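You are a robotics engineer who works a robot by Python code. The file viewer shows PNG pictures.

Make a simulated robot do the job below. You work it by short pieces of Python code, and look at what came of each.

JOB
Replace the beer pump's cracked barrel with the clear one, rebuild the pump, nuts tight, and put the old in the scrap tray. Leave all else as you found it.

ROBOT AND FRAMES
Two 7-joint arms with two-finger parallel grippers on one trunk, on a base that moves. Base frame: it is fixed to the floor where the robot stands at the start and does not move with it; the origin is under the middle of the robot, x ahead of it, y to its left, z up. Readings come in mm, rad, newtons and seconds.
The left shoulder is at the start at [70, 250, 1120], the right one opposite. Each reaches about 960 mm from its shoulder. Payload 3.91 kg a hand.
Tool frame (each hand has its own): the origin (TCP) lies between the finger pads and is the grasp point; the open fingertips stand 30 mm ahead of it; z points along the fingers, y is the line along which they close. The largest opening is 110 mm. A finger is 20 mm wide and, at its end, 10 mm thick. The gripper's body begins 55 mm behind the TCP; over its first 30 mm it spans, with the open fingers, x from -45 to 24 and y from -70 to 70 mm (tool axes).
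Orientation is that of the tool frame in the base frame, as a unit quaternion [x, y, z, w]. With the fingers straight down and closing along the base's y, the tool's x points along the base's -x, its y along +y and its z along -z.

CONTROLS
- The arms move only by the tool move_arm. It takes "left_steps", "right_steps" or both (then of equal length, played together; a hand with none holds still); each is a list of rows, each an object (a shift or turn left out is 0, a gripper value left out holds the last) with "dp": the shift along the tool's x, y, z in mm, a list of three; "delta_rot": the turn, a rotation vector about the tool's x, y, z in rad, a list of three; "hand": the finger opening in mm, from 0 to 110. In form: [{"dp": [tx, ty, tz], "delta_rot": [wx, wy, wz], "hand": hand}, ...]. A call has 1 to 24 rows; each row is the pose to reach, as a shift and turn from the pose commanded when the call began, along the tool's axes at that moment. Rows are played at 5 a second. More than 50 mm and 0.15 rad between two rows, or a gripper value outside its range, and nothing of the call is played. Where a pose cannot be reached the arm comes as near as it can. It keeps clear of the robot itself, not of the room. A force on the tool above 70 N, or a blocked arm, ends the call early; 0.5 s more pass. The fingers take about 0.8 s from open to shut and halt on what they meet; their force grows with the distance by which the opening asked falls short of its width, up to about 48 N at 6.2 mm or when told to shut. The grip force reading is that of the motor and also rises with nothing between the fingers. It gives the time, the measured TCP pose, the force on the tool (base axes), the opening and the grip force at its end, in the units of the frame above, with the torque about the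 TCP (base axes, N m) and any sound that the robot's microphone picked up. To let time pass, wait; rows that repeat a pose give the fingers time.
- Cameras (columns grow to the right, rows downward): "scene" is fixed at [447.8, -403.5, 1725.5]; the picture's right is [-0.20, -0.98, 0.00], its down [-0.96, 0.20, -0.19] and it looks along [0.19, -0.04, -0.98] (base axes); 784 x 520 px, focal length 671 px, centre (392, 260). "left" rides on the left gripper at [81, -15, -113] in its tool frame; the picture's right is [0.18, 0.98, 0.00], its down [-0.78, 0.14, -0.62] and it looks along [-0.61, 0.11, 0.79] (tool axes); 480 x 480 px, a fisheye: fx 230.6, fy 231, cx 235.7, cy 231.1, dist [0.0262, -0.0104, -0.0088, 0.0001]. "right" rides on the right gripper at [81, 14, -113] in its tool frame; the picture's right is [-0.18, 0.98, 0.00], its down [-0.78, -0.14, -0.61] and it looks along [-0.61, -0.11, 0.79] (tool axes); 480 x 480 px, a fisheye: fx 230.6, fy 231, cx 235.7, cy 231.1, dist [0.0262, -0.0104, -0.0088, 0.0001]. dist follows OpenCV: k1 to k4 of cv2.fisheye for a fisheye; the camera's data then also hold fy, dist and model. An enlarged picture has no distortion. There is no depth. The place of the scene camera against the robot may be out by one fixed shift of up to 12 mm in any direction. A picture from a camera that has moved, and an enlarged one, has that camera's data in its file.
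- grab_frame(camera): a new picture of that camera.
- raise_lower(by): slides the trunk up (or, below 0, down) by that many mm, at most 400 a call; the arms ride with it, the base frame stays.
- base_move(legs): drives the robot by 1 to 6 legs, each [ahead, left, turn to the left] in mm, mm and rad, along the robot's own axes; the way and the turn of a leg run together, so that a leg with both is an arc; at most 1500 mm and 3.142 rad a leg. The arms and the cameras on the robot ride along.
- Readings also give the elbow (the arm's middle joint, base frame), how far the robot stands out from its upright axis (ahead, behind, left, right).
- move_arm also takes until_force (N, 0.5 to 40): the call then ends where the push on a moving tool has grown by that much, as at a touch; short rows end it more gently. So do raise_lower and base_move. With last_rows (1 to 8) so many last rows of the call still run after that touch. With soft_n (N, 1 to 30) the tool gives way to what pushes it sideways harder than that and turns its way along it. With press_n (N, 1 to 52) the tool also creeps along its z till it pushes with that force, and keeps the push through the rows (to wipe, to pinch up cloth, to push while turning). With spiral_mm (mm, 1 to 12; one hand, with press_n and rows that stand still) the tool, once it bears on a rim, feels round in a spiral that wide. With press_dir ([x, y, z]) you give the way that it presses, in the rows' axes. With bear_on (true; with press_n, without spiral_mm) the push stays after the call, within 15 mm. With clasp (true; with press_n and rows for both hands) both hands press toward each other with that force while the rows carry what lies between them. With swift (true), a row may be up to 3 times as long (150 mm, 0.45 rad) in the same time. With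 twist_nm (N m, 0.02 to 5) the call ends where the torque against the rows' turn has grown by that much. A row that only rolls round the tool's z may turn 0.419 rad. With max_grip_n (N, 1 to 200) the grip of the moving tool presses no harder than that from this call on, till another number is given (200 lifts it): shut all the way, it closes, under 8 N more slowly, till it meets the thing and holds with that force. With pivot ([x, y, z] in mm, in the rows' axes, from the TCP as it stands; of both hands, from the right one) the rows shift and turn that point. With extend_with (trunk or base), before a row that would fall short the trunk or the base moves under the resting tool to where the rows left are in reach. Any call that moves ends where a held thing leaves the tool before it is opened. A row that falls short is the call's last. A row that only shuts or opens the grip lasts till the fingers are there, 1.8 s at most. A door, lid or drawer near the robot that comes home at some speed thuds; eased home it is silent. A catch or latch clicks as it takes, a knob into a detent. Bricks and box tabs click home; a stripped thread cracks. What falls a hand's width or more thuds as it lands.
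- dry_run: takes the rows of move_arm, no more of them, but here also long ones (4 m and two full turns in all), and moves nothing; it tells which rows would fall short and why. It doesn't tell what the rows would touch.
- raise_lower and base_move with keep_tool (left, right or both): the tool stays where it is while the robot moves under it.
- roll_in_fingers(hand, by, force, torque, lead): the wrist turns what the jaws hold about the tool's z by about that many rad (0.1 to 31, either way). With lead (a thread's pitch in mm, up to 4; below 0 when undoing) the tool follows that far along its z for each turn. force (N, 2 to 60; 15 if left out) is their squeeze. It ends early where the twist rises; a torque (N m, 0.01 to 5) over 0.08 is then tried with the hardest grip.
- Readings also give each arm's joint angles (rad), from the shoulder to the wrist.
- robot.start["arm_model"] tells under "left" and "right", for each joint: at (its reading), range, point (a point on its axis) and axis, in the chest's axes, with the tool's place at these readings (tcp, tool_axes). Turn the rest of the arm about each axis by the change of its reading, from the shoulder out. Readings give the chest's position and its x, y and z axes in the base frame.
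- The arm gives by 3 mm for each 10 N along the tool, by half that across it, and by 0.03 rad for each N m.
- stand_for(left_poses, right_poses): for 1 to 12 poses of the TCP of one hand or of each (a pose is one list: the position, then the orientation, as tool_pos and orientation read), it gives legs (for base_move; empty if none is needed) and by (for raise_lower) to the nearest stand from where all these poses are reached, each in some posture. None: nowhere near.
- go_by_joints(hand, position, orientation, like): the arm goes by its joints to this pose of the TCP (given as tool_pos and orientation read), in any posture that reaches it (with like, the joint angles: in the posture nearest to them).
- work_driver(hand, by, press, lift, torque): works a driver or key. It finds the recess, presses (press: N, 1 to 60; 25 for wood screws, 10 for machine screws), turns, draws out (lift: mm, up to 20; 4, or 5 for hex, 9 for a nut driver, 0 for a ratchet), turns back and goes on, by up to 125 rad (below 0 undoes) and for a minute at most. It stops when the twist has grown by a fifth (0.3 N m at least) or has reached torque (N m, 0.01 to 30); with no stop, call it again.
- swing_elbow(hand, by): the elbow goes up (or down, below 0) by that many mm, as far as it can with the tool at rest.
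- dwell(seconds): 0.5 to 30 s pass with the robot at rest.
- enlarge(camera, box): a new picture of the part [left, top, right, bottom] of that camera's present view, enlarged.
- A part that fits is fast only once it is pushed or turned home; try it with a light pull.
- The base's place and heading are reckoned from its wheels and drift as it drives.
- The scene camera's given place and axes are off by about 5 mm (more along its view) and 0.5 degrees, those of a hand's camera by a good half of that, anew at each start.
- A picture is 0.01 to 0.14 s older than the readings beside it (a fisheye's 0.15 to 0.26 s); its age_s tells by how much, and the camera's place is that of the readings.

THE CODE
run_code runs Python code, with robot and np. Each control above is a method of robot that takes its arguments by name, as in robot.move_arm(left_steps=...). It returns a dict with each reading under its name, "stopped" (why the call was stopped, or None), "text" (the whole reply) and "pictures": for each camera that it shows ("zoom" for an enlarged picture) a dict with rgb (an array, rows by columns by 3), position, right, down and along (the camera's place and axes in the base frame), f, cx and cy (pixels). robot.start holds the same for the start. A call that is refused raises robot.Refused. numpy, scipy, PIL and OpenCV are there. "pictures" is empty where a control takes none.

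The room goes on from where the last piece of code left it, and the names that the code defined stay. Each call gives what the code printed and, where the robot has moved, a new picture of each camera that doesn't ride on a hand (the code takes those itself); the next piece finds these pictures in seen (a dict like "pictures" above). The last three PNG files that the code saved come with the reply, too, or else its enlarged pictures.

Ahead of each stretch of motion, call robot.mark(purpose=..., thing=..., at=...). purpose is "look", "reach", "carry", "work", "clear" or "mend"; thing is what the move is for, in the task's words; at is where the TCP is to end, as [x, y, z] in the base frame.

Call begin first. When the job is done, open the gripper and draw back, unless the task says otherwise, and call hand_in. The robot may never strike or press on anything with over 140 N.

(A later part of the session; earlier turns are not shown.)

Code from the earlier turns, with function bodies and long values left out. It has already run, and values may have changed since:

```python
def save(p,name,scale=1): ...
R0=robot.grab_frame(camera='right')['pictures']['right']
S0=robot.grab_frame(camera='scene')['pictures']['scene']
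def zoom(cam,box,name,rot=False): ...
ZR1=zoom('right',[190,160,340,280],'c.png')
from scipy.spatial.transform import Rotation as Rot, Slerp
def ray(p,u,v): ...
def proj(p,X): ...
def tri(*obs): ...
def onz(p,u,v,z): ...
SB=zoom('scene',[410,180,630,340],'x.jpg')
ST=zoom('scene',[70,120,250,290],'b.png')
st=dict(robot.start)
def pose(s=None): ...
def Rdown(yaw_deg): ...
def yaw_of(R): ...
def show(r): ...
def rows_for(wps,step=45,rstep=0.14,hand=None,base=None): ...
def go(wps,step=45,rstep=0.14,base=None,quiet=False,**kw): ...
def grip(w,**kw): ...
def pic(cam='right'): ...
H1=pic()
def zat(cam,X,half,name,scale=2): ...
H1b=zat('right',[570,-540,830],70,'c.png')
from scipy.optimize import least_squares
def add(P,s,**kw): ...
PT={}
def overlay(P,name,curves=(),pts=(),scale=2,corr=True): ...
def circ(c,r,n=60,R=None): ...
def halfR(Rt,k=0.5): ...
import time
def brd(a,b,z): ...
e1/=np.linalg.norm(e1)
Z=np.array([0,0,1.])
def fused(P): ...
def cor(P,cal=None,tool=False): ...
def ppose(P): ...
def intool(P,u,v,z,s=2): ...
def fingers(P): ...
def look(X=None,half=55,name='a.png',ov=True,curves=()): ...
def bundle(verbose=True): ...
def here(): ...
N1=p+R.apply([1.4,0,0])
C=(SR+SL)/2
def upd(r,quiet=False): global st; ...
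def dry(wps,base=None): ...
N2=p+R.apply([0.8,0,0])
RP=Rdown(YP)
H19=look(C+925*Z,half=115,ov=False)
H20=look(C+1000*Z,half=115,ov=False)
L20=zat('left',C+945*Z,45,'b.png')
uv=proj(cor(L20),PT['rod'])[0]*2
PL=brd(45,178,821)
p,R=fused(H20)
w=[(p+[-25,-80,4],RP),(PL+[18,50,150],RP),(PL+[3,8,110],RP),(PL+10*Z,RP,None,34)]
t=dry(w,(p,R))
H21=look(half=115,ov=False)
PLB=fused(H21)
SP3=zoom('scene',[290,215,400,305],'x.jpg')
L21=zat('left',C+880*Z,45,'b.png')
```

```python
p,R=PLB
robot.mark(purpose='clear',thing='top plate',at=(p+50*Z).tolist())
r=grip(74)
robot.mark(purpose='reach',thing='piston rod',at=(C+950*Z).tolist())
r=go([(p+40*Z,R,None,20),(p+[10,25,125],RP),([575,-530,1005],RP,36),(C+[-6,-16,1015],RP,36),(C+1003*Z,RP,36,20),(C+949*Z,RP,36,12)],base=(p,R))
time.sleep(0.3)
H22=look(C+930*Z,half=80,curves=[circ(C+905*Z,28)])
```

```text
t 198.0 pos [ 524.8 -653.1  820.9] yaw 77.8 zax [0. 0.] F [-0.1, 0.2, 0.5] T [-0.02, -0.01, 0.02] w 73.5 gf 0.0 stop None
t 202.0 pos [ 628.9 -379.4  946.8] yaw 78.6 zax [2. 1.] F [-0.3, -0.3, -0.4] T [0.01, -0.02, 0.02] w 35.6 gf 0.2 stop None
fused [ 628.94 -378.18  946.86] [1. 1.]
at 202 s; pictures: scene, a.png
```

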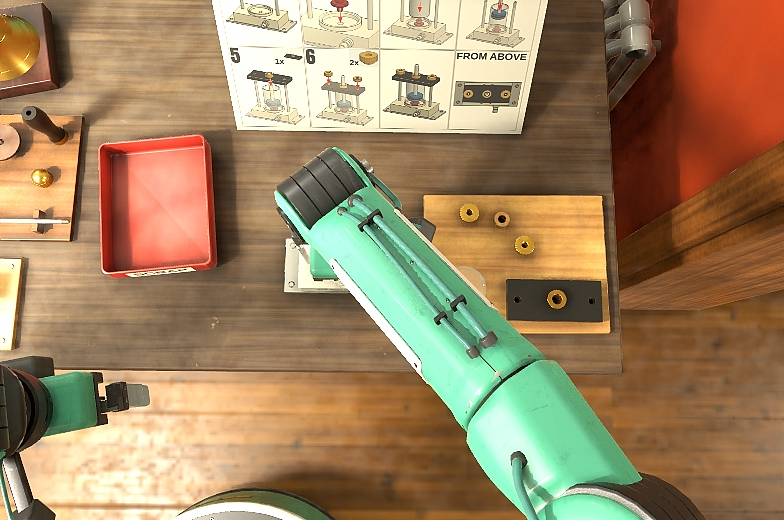

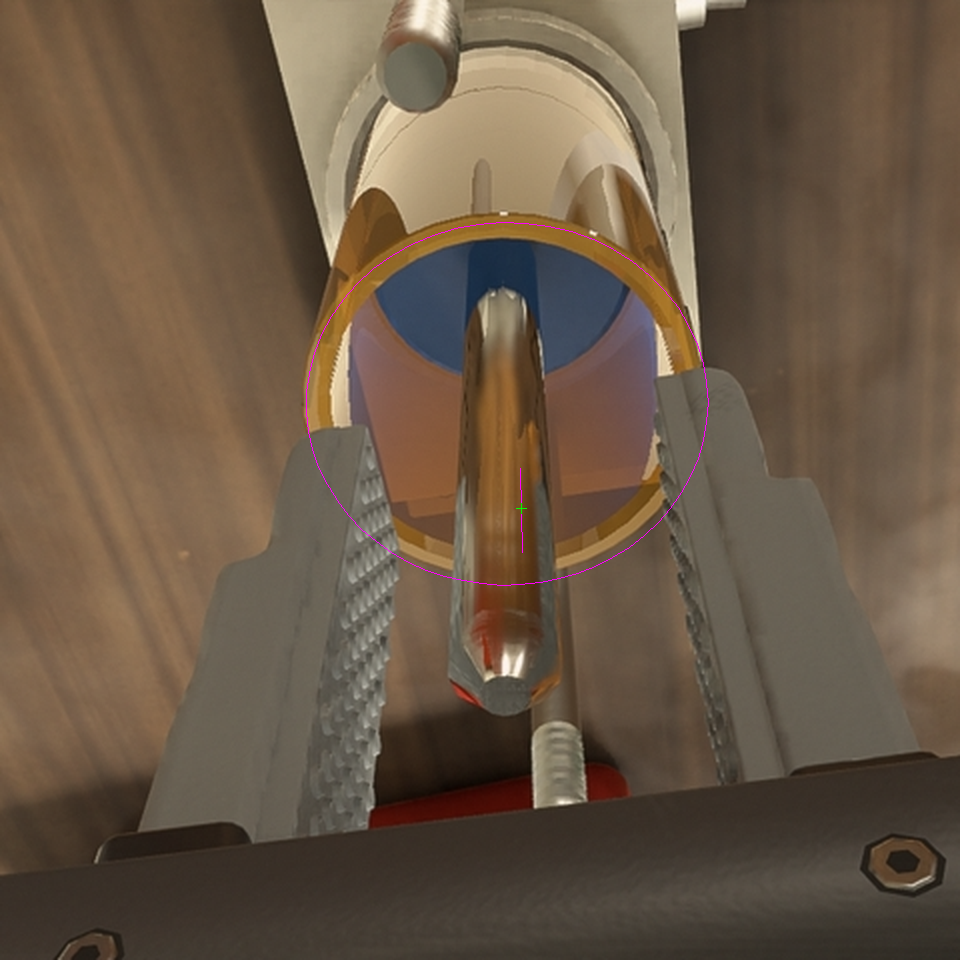

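```python
print(intool(H22,507,695,-18.4),intool(H22,414,76,11.4),onz(cor(H22),207,38,935.5),onz(cor(H22),253.5,347.5,965.3))
o=intool(H22,507,695,-18.4)
r=upd(robot.move_arm(right_steps=[dict(dp=[float(np.clip(o[0],-2,2)),float(np.clip(o[1],-2.2,2.2)),0],hand=24),dict(dp=[float(np.clip(o[0],-2,2)),float(np.clip(o[1],-2.2,2.2)),0],hand=0)]))
time.sleep(0.3)
H23=look(C+930*Z,half=80,curves=[circ(C+905*Z,28)],name='c.png')
p,R=fused(H23);PIG=(p,R)
robot.mark(purpose='carry',thing='piston',at=(C+1075*Z).tolist())
r=go([(p+20*Z,R,None,3)],base=(p,R),until_force=20)
time.sleep(0.3)
H24=look(C+930*Z,half=80,curves=[circ(C+905*Z,28)])
L24=zat('left',C+880*Z,45,'b.png');overlay(L24,'b.png',[circ(C+905*Z,28)])
```

```text
[  1.89  -1.78 -18.4 ] [54.23 -1.54 11.4 ] [ 619.73 -431.65  935.5 ] [ 630.27 -380.43  965.3 ]
t 202.7 pos [ 630.1 -380.6  948. ] yaw 78.6 zax [2. 1.] F [0.3, -0.3, 0.7] T [0.0, 0.01, -0.02] w 11.3 gf 47.9 stop None
fused [ 630.09 -380.52  948.05] [1. 2.]
t 204.5 pos [ 631.8 -380.6  968.5] yaw 78.6 zax [2. 1.] F [-0.7, -0.1, -0.7] T [-0.03, -0.02, 0.01] w 11.3 gf 48.8 stop None
fused [ 631.25 -380.32  968.44] [1. 2.]
at 205 s; pictures: scene, c.png, a.png, b.png
```

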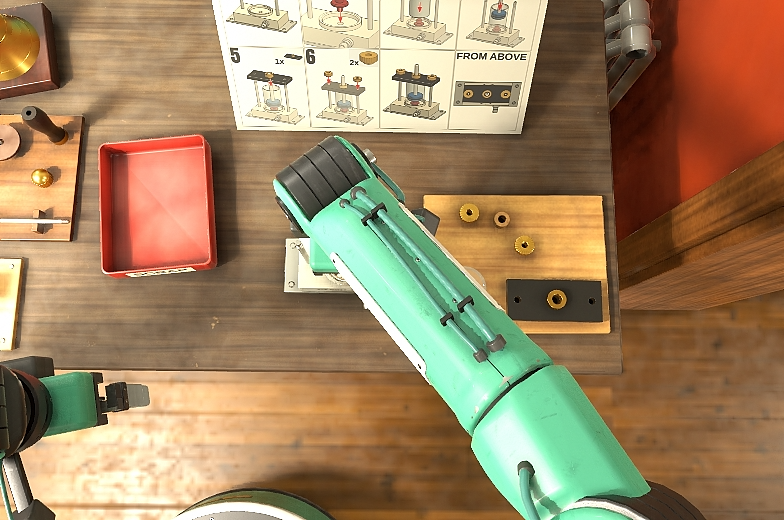

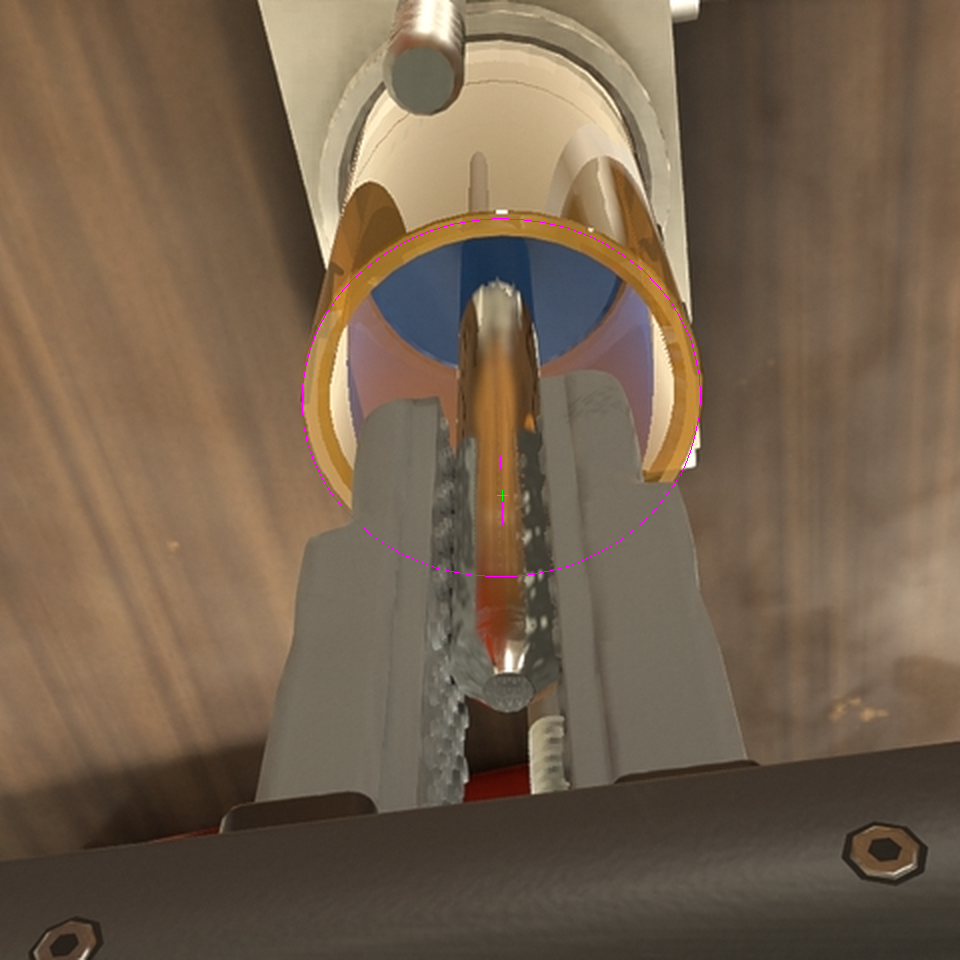

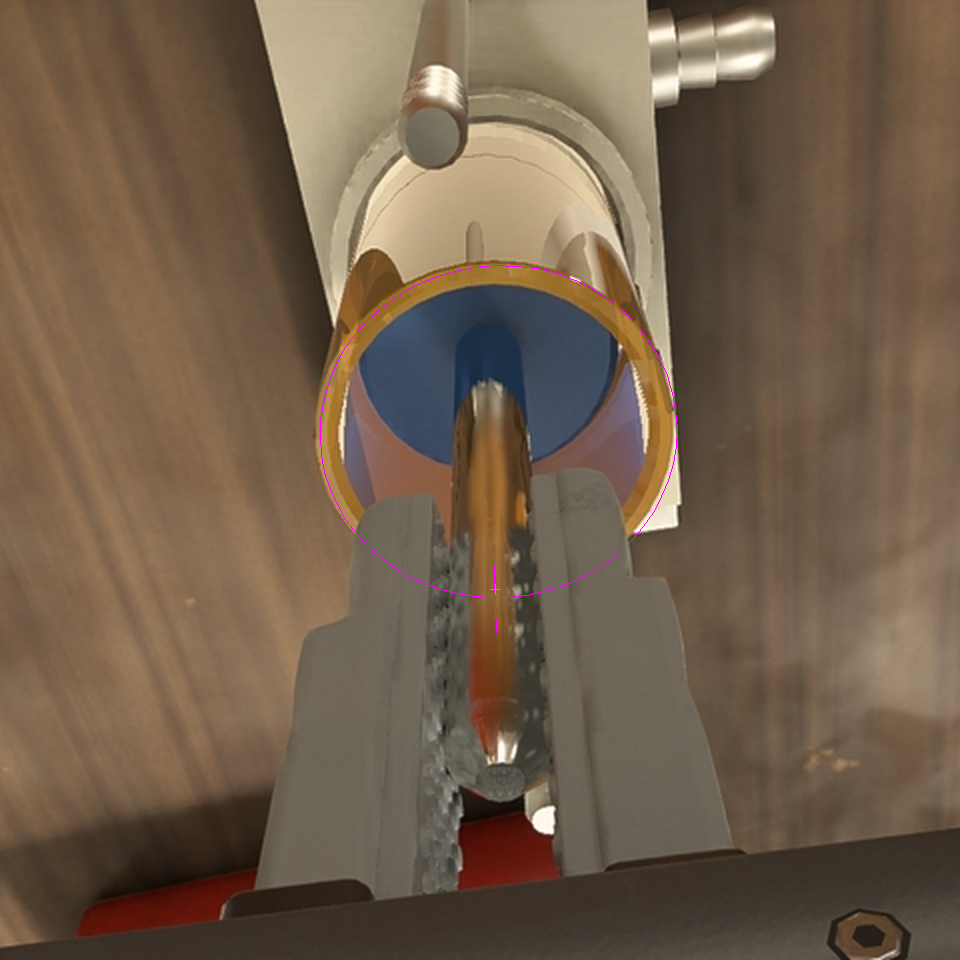

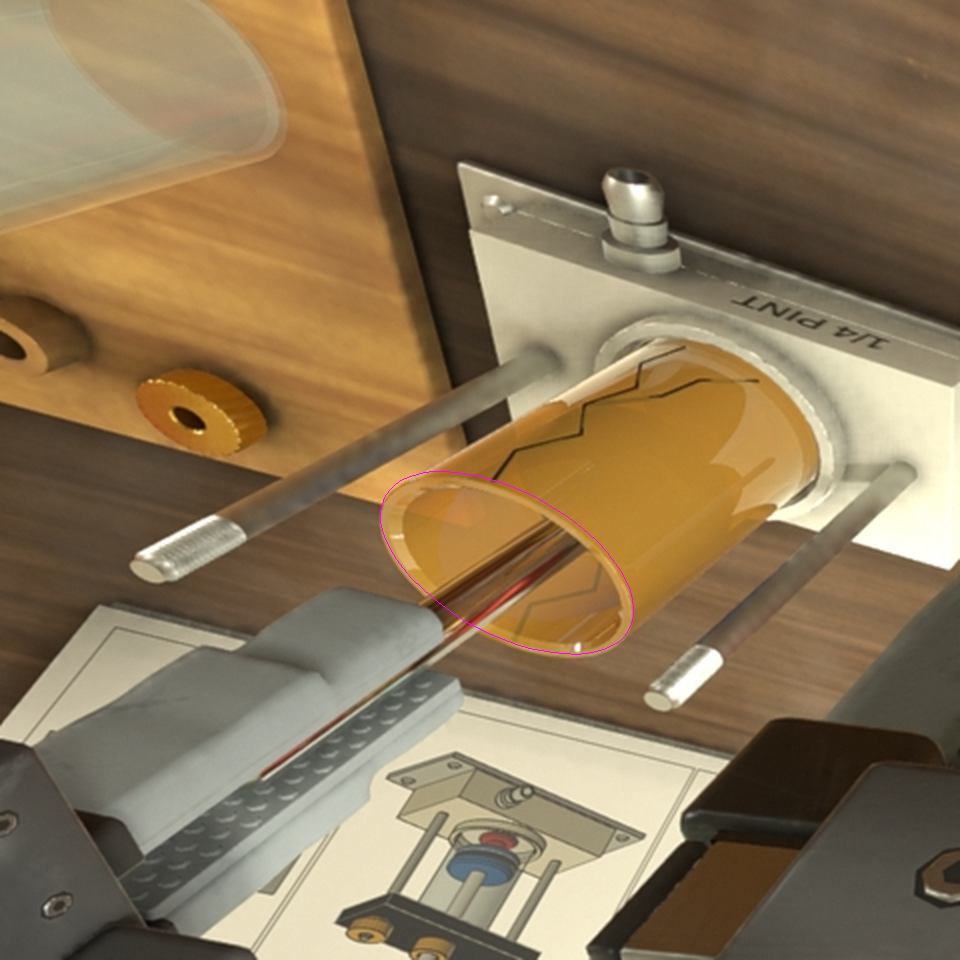

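```python
p,R=fused(H24)
r=go([(np.array([630.6,-380,1045]),R,None,9),(np.array([630.6,-380,1085]),R,None,20)],base=(p,R))
time.sleep(0.3)
H25=look(C+1000*Z,half=80,curves=[circ(C+905*Z,28)])
L25=zat('left',C+940*Z,55,'b.png');overlay(L25,'b.png',[circ(C+905*Z,28),circ(C+965*Z,24)])
```

```text
t 207.2 pos [ 629.4 -380.6 1085.3] yaw 78.6 zax [-1.  2.] F [-0.1, -0.2, -2.2] T [-0.02, 0.02, -0.01] w 11.3 gf 47.4 stop None
fused [ 629.57 -380.83 1086.35] [-1.  2.]
at 207 s; pictures: scene, a.png, b.png
```

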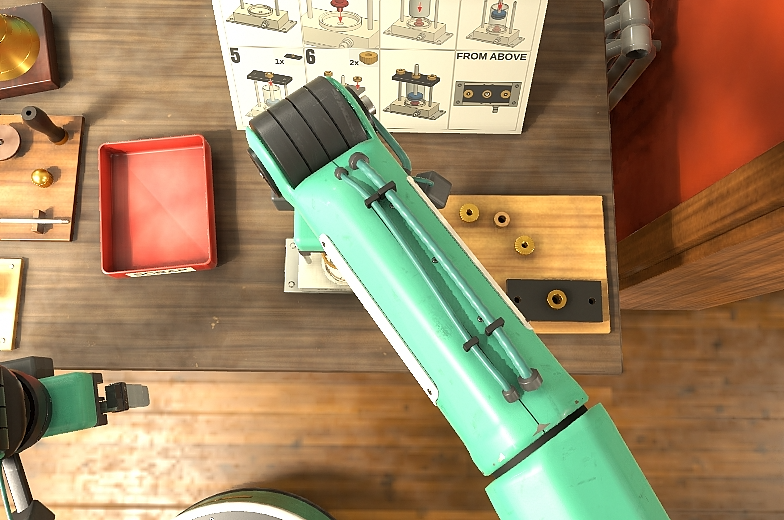

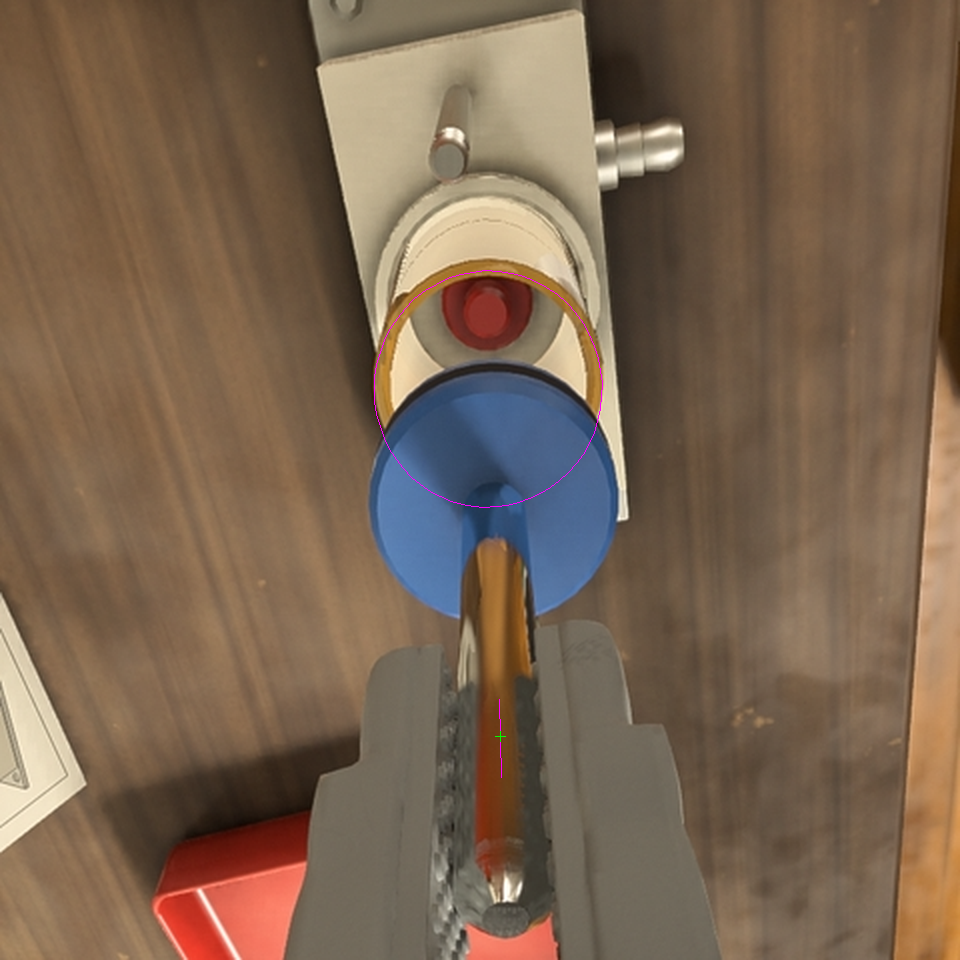

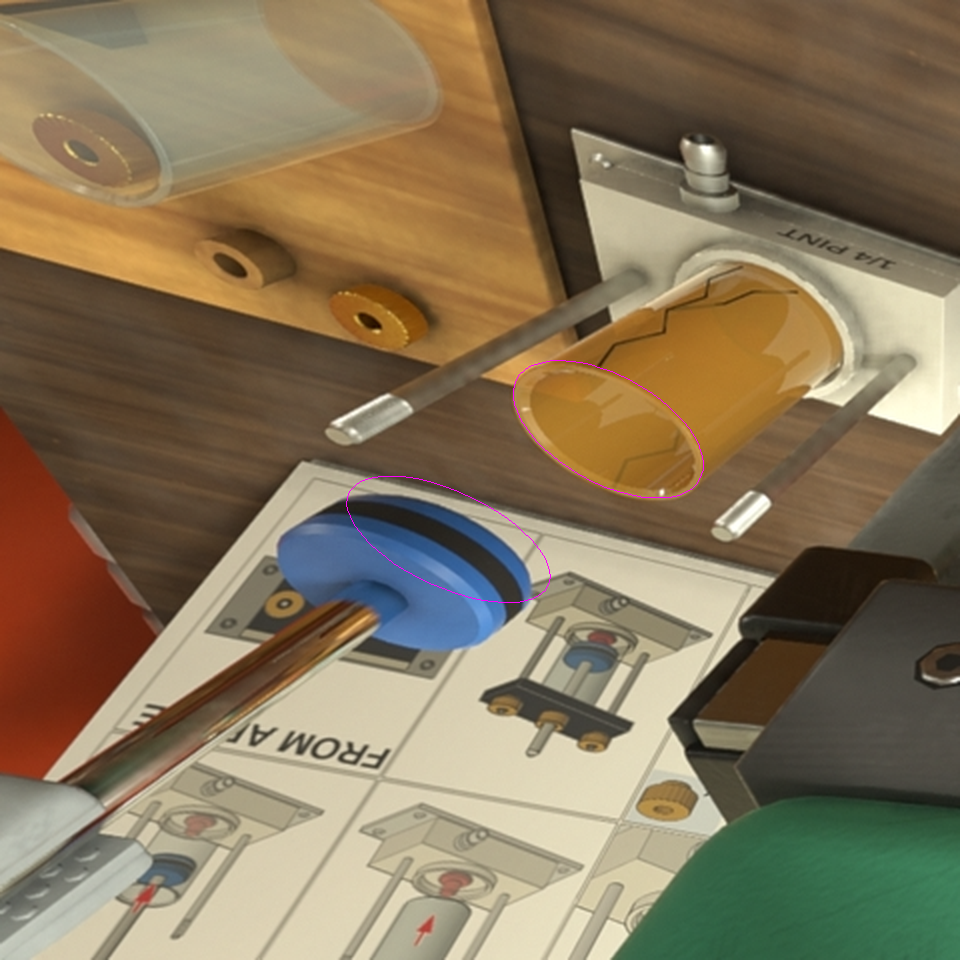

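```python
PI=brd(122,200,905)
robot.mark(purpose='carry',thing='piston',at=PI.tolist())
p,R=fused(H25)
w=[(p+[-8,-90,0],RP),(PI+[8,70,130],RP),(PI+[1,8,70],RP),(PI+13*Z,RP,None,30)]
t=dry(w+[(PI-8*Z,RP)],(p,R));print(t);assert 'every' in t
r=go(w,base=(p,R))
r=go([(pose()[0]+[0,0,-26],None,None,1.3)],until_force=3)
time.sleep(0.3)
H26=look(PI-80*Z,half=90,ov=False);L26=zat('left',PI-70*Z,30,'b.png')
```

```text
every row is in reach
t 209.8 pos [ 595.5 -690.5  916.5] yaw 78.2 zax [-2. -1.] F [-0.1, 0.9, -1.6] T [-0.01, 0.01, 0.0] w 11.3 gf 48.3 stop None
t 212.3 pos [ 596.2 -689.5  907.5] yaw 78.2 zax [ 1. -2.] F [0.8, 0.3, -0.4] T [0.02, -0.03, -0.01] w 11.3 gf 48.2 stop stopped in row 10 (right hand): the force on the tool changed by as much as was asked; the commanded pose now lies on the row's line, as far along as the tool got
fused [ 595.31 -688.78  907.17] [1. 0.]
at 212 s; pictures: scene, a.png, b.png
```

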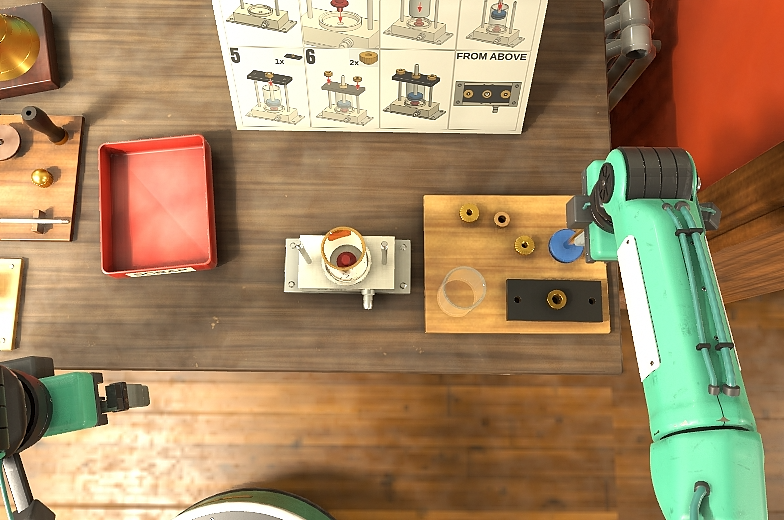

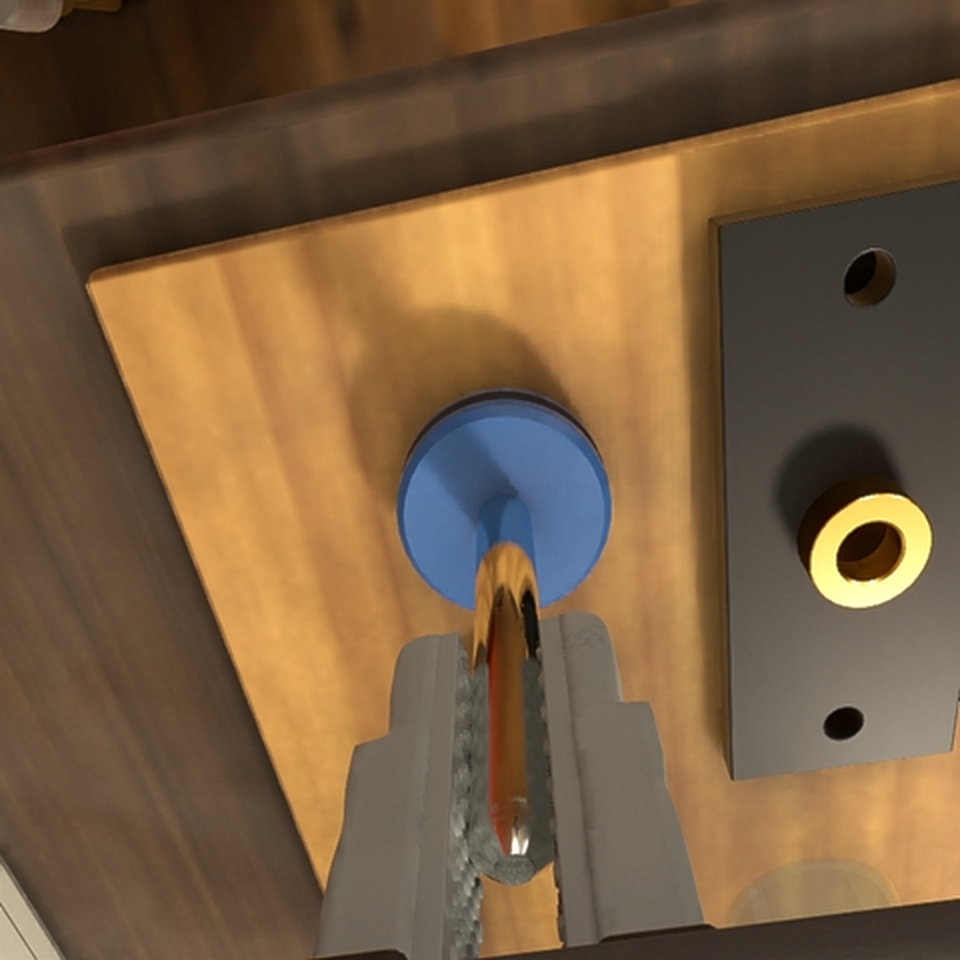

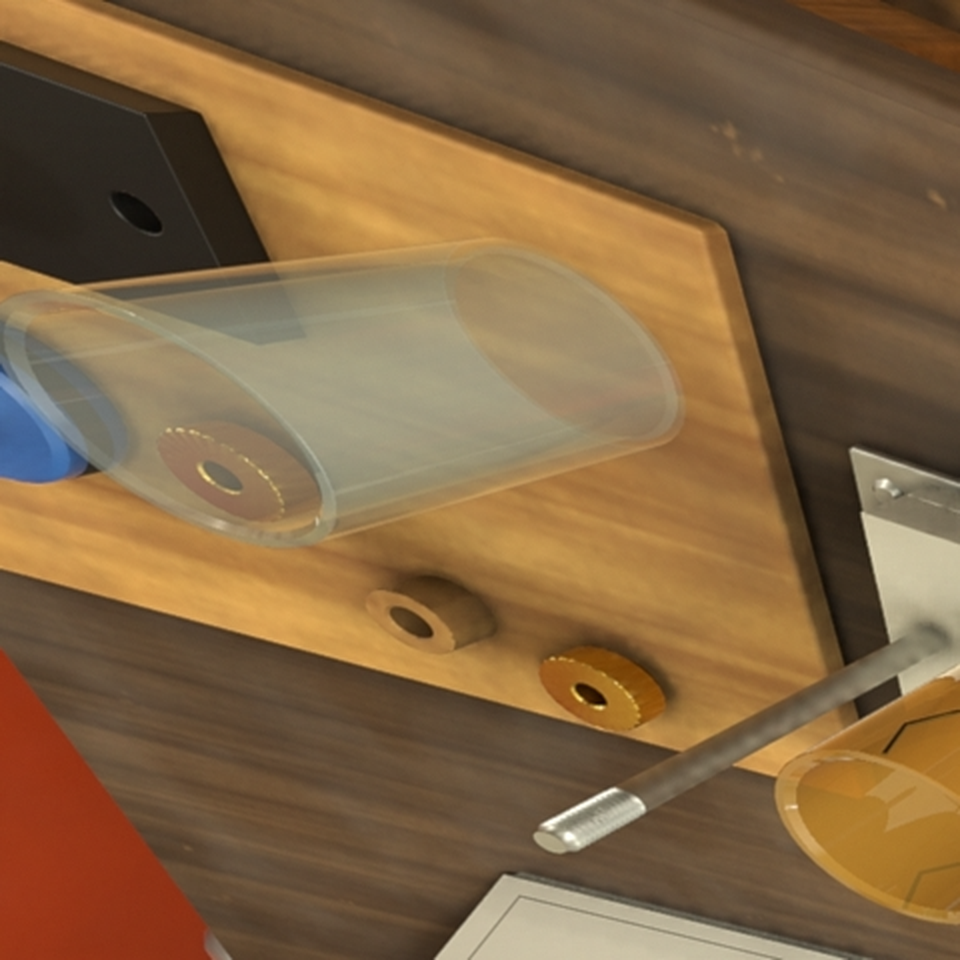

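```python
PIB=fused(H26)
cs=[tri((cor(ST),*a),(cor(H1),b[0]/2,b[1]/2)) for a,b in(((541,436),(797,252)),((219,466),(912,246)),((210,78),(893,420)),((521,50),(786,445)))]
print(cs);TR=np.mean([c[0] for c in cs],0);print(TR)
def fitcirc(obs,x0):
    def f(x):
        out=[]
        for P,s,pts in obs:
            for u,v in pts: out.append(np.linalg.norm(onz(cor(P),u/s,v/s,x[2])[:2]-x[:2])-28)
        return out
    s=least_squares(f,x0);return s.x,np.round(s.fun,1)
NBt,e=fitcirc([(SB,1,[(140,351),(283,351),(211,281),(211,421)]),(H1b,2,[(440,535),(535,432),(703,603),(610,702)]),(ZR1,1,[(73,260),(167,257),(120,221),(120,297)])],[553,-522,884]);print(NBt,e)
SB2=zoom('scene',[420,250,510,330],'x.jpg');SB2['cam']='scene';SB2['st']=st
NB=np.array([NBt[0],NBt[1],0])
overlay(SB2,'a.png',[circ(NBt,28),circ(NB+789*Z,28)],scale=1)
T0=np.array([TR[0],TR[1],0])
for y in (78,100):
    print(dry([(PIB[0]+70*Z,RP),(C+1000*Z,RP),(C+900*Z,RP),(C+1045*Z,RP),(T0+1000*Z,Rdown(y)),(T0+865*Z,Rdown(y))]))
```

```text
[(array([ 664.49, -191.84,  817.44]), [0.83, 0.83]), (array([679.41, -48.4 , 817.58]), [0.06, 0.06]), (array([858.75, -68.22, 826.11]), [0.76, 0.76]), (array([ 849.03, -207.5 ,  815.27]), [1.98, 1.98])]
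[ 762.92 -128.99  819.1 ]
[ 555.33 -521.95  880.8 ] [-0.4  0.9 -0.6  0.4 -0.5  0.   0.5  0.  -0.3 -0.  -0.5  0.1]
right hand would fall short: row 5, 6 (row 5: joint 1, 2 at its end (1 is at the shoulder); short by 143.0 mm and 0.0 rad; another posture of the arm reaches the last pose; with extend_with the robot looks for a place from which the rows are in reach)
right hand would fall short: row 5, 6 (row 5: joint 1, 2 at its end (1 is at the shoulder); short by 143.0 mm and 0.175 rad; another posture of the arm reaches the last pose; with extend_with the robot looks for a place from which the rows are in reach)
at 212 s; pictures: scene, a.png
```

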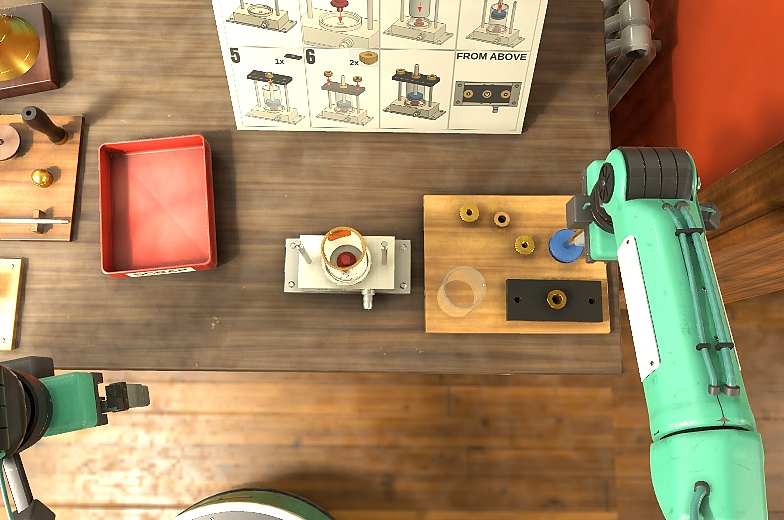

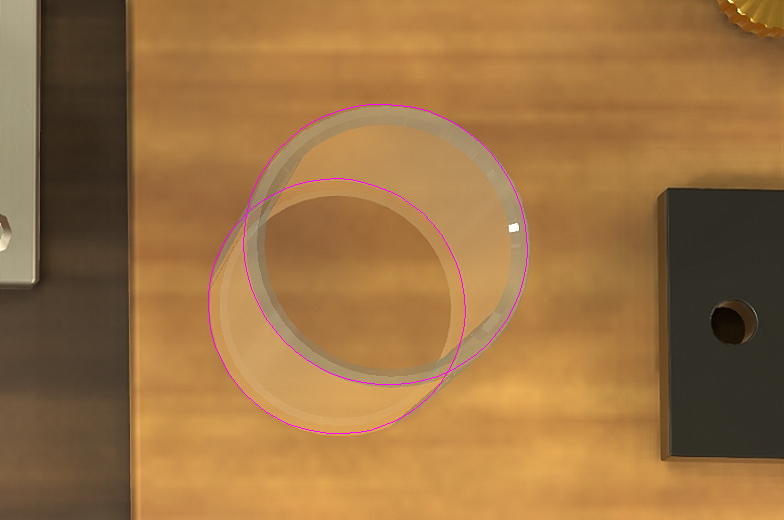

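```python
def dry2(wps,step=60):
    rows=rows_for(wps,step,3)
    while len(rows)>24:
        step*=1.1;rows=rows_for(wps,step,3)
    return len(rows),robot.dry_run(right_steps=rows)['text']
for xy in ((712,-152),(725,-145)):
    T0=np.array([*xy,0.])
    print(xy,dry2([(PIB[0]+70*Z,RP),(C+1000*Z,RP),(C+900*Z,RP),(C+1045*Z,RP),(C+[20,100,1045],RP),(T0+970*Z,RP),(T0+865*Z,RP)]))
q=RP.as_quat().tolist()
print(robot.stand_for(right_poses=[[*(C+900*Z),*q],[730,-140,868,*q]])['text'])
print(st['right_joint angles'])
```

```text
(712, -152) (20, 'right hand would fall short: row 17, 18, 19, 20 (row 17: joint 1, 2 at its end (1 is at the shoulder); short by 39.0 mm and 0.0 rad; another posture of the arm reaches the last pose; with extend_with the robot looks for a place from which the rows are in reach)')
(725, -145) (20, 'right hand would fall short: row 17, 18, 19, 20 (row 17: joint 1, 2 at its end (1 is at the shoulder); short by 49.0 mm and 0.0 rad; another posture of the arm reaches the last pose; with extend_with the robot looks for a place from which the rows are in reach)')
legs: [[75.0, 0.0, 0.0]]
by: 0.0
[-1.021, 2.059, 0.557, 1.087, 2.053, -1.25, -1.567]
at 212 s; pictures: scene
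```

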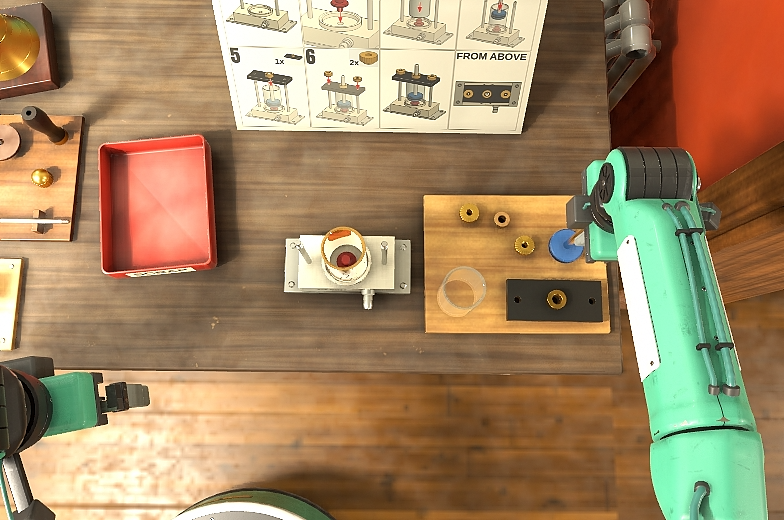

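```python
AM=robot.start['arm_model']['right'];LIM=np.array(AM['range'])
def fk(q):
    Rm=np.eye(3);t=np.zeros(3);pts=[]
    for i in range(7):
        P_=np.array(AM['point'][i]);pts.append(Rm@P_+t)
        Ri=Rot.from_rotvec(np.array(AM['axis'][i])*(q[i]-AM['at'][i])).as_matrix()
        t=t+Rm@(P_-Ri@P_);Rm=Rm@Ri
    Cx=np.array(st['chest axes']).T;c=np.array(st['chest position'])
    return Cx@(Rm@AM['tcp']+t)+c,Rot.from_matrix(Cx@Rm@np.array(AM['tool_axes']).T),Cx@pts[3]+c
q0=np.array(st['right_joint angles']);print(fk(q0)[0],pose()[0])
def ik(p,R,qs,w=0.5):
    def f(q):
        a,b,_=fk(q);return np.r_[a-p,300*(b.inv()*R).as_rotvec(),w*(q-qs)]
    s=least_squares(f,np.clip(qs,LIM[:,0]+.06,LIM[:,1]-.06),bounds=(LIM[:,0]+.05,LIM[:,1]-.05));return s.x,round(float(np.linalg.norm(s.fun[:6])),1)
qb=np.array([1.8,0.8,-1.9,1.5,1.6,-1.5,-1.0])
for n,p in (('pump',C+900*Z),('pumphi',C+1050*Z),('tray',[730,-140,868]),('N1',N1),('N2',N2),('plate',PLB[0]),('NB',NB+875*Z),('piston',PIB[0])):
    q,e=ik(np.array(p,float),RP,qb);print(n,q,e,fk(q)[2])
qa,_=ik(PIB[0]+130*Z,RP,q0);qe,_=ik(C+1050*Z,RP,qb)
for s in np.linspace(0,1,9):
    a,b,c=fk(qa+(qe-qa)*s);print(a,b.apply([0,0,1]),c)
for ang in (14,18,22):
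    Rz=Rot.from_euler('z',-ang,degrees=True);T1=Rz.apply([735,-135,0])
    print(ang,T1,dry2([(PIB[0]+70*Z,RP),(C+1000*Z,RP),(C+900*Z,RP),(C+1045*Z,RP),(T1+970*Z,RP),(T1+860*Z,RP)]))
```

```text
[ 592.1  -687.26  911.32] [ 596.2 -689.5  907.5]
pump [ 1.74  0.95 -1.89  1.56  1.67 -1.39 -0.78] 0.0 [ 316.14 -565.02 1154.78]
pumphi [ 1.95  0.93 -1.82  1.52  1.79 -1.64 -0.8 ] 0.0 [ 308.43 -560.36 1208.38]
tray [ 1.61  0.36 -1.82  1.13  1.7  -1.37 -0.61] 0.0 [ 451.65 -374.22 1128.65]
N1 [ 1.57  0.97 -1.88  1.07  1.73 -1.29 -1.29] 0.0 [ 311.62 -570.33 1112.23]
N2 [ 1.6   1.15 -1.92  1.16  1.72 -1.28 -1.37] 0.0 [ 251.95 -607.58 1118.32]
plate [ 1.67  1.37 -1.98  1.4   1.65 -1.27 -1.35] 0.0 [ 170.35 -638.29 1121.36]
NB [ 1.75  1.27 -1.94  1.63  1.61 -1.37 -1.02] 0.0 [ 207.22 -626.52 1137.2 ]
piston [ 1.73  1.19 -1.89  1.06  1.71 -1.45 -1.51] 0.0 [ 234.6  -615.31 1139.71]
[ 595.31 -688.78 1037.17] [ 0. -0. -1.] [ 239.08 -589.41 1250.47]
[ 505.78 -761.54 1048.84] [ 0.03  0.02 -1.  ] [ 160.25 -618.83 1248.57]
[ 441.47 -786.43 1008.12] [ 0.05  0.11 -0.99] [ 103.41 -639.   1210.66]
[ 425.91 -762.7   944.82] [ 0.05  0.25 -0.97] [  82.74 -649.19 1154.03]
[ 458.23 -698.5   894.84] [ 0.03  0.37 -0.93] [ 101.76 -649.2  1100.54]
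[ 517.08 -609.15  882.48] [-0.01  0.42 -0.91] [ 152.58 -639.36 1070.72]
[ 575.33 -514.    911.92] [-0.06  0.38 -0.92] [ 218.15 -620.48 1078.3 ]
[ 614.69 -432.33  972.18] [-0.07  0.23 -0.97] [ 276.92 -593.71 1126.69]
[ 630.3  -379.45 1050.  ] [ 0. -0. -1.] [ 308.43 -560.36 1208.38]
14 [ 680.51 -308.8     0.  ] (17, 'right hand would fall short: row 17 (row 17: joint 1, 2 at its end (1 is at the shoulder); short by 15.0 mm and 0.0 rad; another posture of the arm reaches the last pose; with extend_with the robot looks for a place from which the rows are in reach)')
18 [ 657.31 -355.52    0.  ] (17, 'every row is in reach')
22 [ 630.91 -400.51    0.  ] (17, 'every row is in reach')
at 212 s; pictures: scene
```

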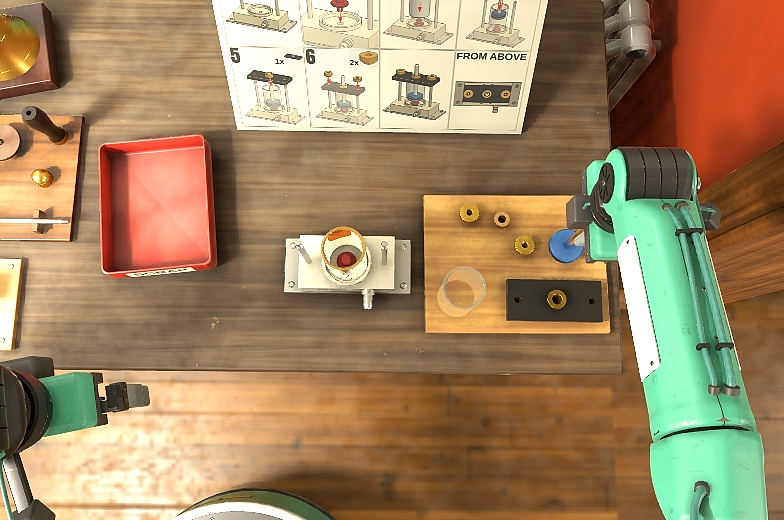

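```python
P=pic('right');P['cam']='right';P['st']=st;save(P,'a.png',2);RW=P
def bear(P,u,v):
    o,d=ray(cor(P),u,v);return o[:2],d[:2]/np.linalg.norm(d[:2])
def isect(a,b):
    t=np.linalg.solve(np.stack([a[1],-b[1]],1),b[0]-a[0]);return a[0]+t[0]*a[1]
print('far edge',isect(bear(S0,700,193),bear(R0,80,285)))
print('right edge',isect(bear(S0,740,296),bear(R0,50,195)))
print('foot',onz(cor(R0),199,108,0),onz(cor(R0),195,122,0))
```

```text
far edge [ 634.65 -900.01]
right edge [  492.25 -1167.99]
foot [ 438.99 -676.66    0.  ] [ 506.76 -713.71    0.  ]
at 212 s; pictures: a.png
```

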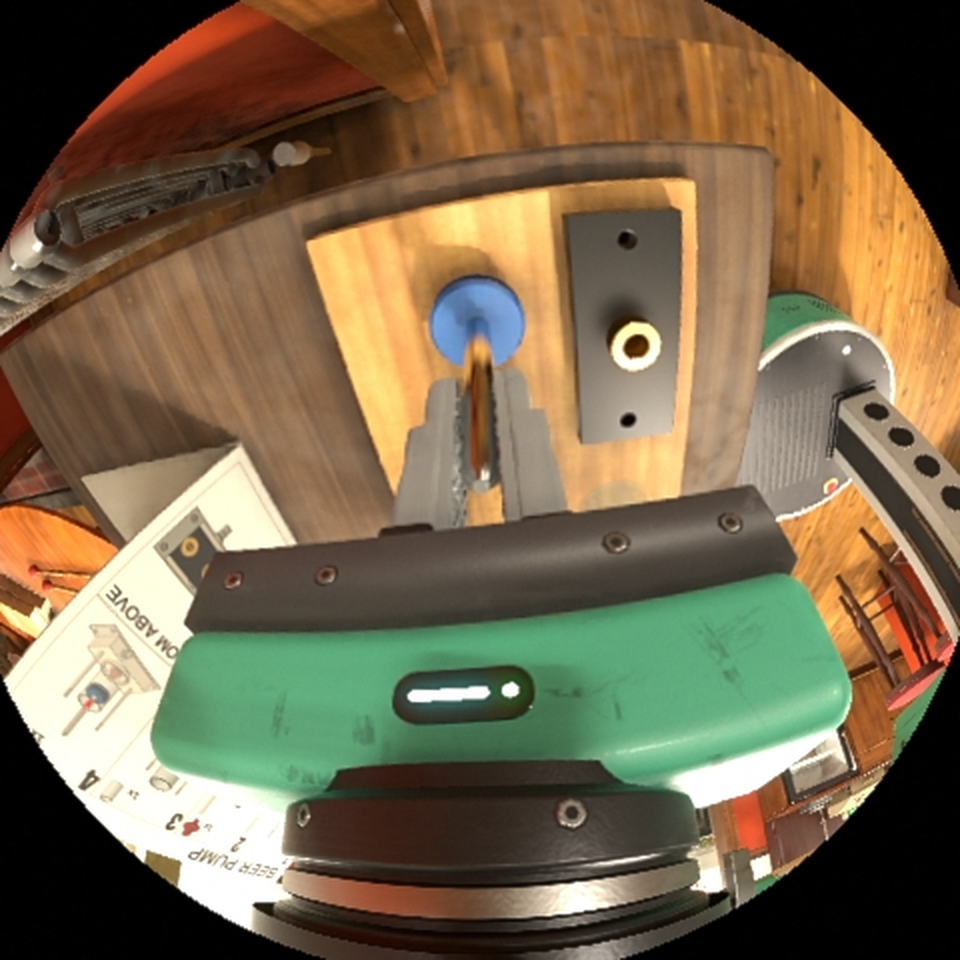

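```python
ft=[onz(cor(RW),u/2,v/2,0) for u,v in((405,101),(437,92))];print(ft);assert max(f[1] for f in ft)<-980
p,R=PIB
robot.mark(purpose='clear',thing='piston',at=(p+75*Z).tolist())
r=grip(36)
r=go([(p+75*Z,R,None,25),([575,-645,1050],RP,76)],base=(p,R))
robot.mark(purpose='reach',thing='cracked barrel',at=(C+900*Z).tolist())
qe,_=ik(C+1035*Z,RP,np.array([1.9,0.9,-1.85,1.5,1.75,-1.6,-0.8]))
try:
    r=upd(robot.go_by_joints(hand='right',position=(C+1035*Z).tolist(),orientation=RP.as_quat().tolist(),like=qe.tolist()));print(r['right_joint angles'])
except robot.Refused as e: print('refused',e)
```

```text
[array([ 645.14, -932.96,    0.  ]), array([ 579.03, -924.25,    0.  ])]
Traceback (most recent call last):
  File "code48", line 2, in <module>
    ft=[onz(cor(RW),u/2,v/2,0) for u,v in((405,101),(437,92))];print(ft);assert max(f[1] for f in ft)<-980
                                                                                ^^^^^^^^^^^^^^^^^^^^^^^^^^
AssertionError
at 212 s; pictures: none, as the robot has not moved
```

```python
p,R=PIB
robot.mark(purpose='clear',thing='piston',at=(p+75*Z).tolist())
r=grip(36)
robot.mark(purpose='reach',thing='cracked barrel',at=(C+900*Z).tolist())
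CB=C+[0,-0.7,0]
r=go([(p+80*Z,R,None,27),(p+[5,40,100],RP,76),(CB+[-4,-30,1000],RP,76),(CB+982*Z,RP,76,20),(CB+950*Z,RP,76,16)],base=(p,R))
time.sleep(0.3)
H27=look(C+905*Z,half=100,curves=[circ(CB+905*Z,28)])
```

```text
t 212.8 pos [ 596.7 -689.5  907.9] yaw 78.2 zax [-1.  2.] F [-0.8, 0.1, 0.2] T [0.0, -0.01, 0.01] w 36.1 gf 0.1 stop None
t 216.1 pos [ 630.8 -379.9  948.6] yaw 78.2 zax [-0. -3.] F [0.2, -0.6, 0.3] T [0.01, 0.0, -0.03] w 76.2 gf 0.2 stop None
fused [ 631.12 -379.42  948.21] [-1. -3.]
at 216 s; pictures: scene, a.png
```

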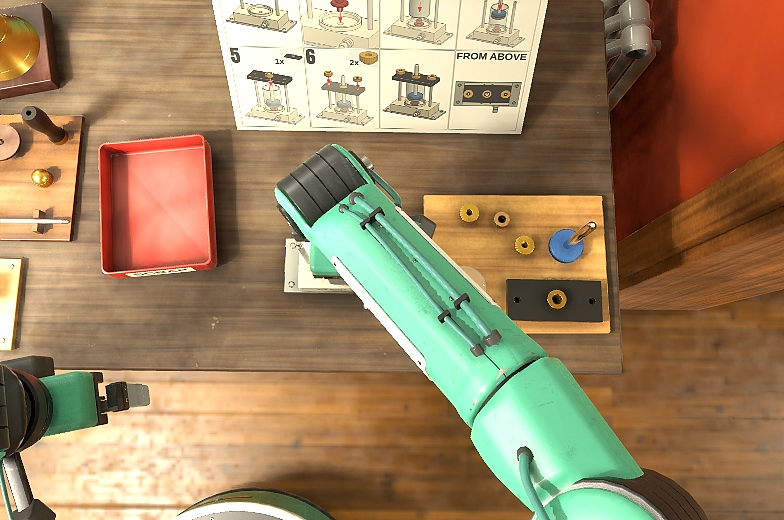

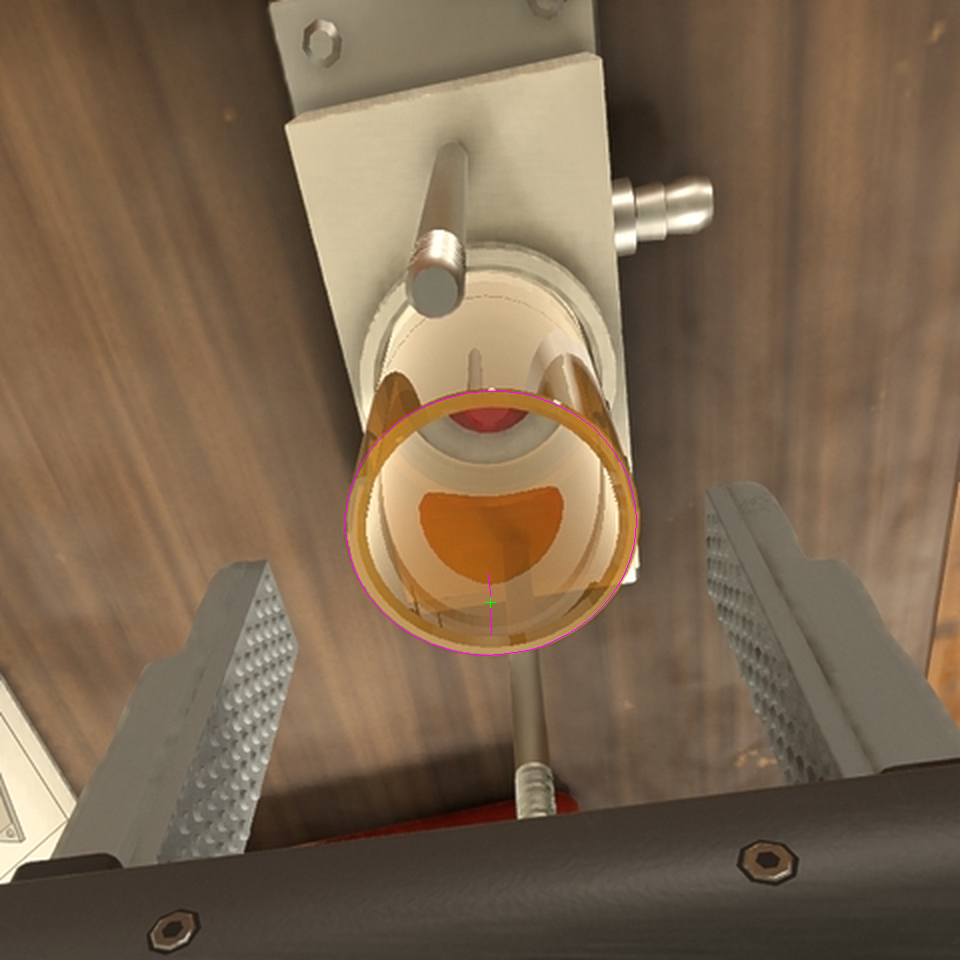

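```python
r=go([(CB+[0.3,0,900],RP,None,12)],base=fused(H27))
r=grip(0,max_grip_n=22)
time.sleep(0.3)
H28=look(C+890*Z,half=100,curves=[circ(CB+905*Z,28)],name='c.png')
p,R=fused(H28);BG=(p,R)
robot.mark(purpose='carry',thing='cracked barrel',at=[723,-135,872])
r=go([(p+28*Z,R,None,4)],base=(p,R),until_force=12)
time.sleep(0.3)
H29=look(C+890*Z,half=100);L29=zat('left',C+880*Z,45,'b.png')
```

```text
t 217.4 pos [ 630.6 -381.1  901.1] yaw 78.2 zax [-0. -3.] F [-0.2, 0.7, -0.5] T [-0.02, 0.01, 0.01] w 76.2 gf 0.1 stop None
t 219.4 pos [ 631.1 -381.6  901.3] yaw 78.1 zax [0. 3.] F [-0.5, 1.2, 0.4] T [0.01, 0.01, 0.01] w 54.1 gf 19.4 stop None
fused [ 631.02 -380.77  902.14] [0. 2.]
t 221.2 pos [ 632.1 -381.1  929.7] yaw 78.1 zax [0. 3.] F [0.1, 0.2, -0.3] T [0.01, 0.03, -0.03] w 54.1 gf 19.0 stop None
fused [ 631.76 -380.46  929.08] [-0.  2.]
at 221 s; pictures: scene, c.png, a.png, b.png
```

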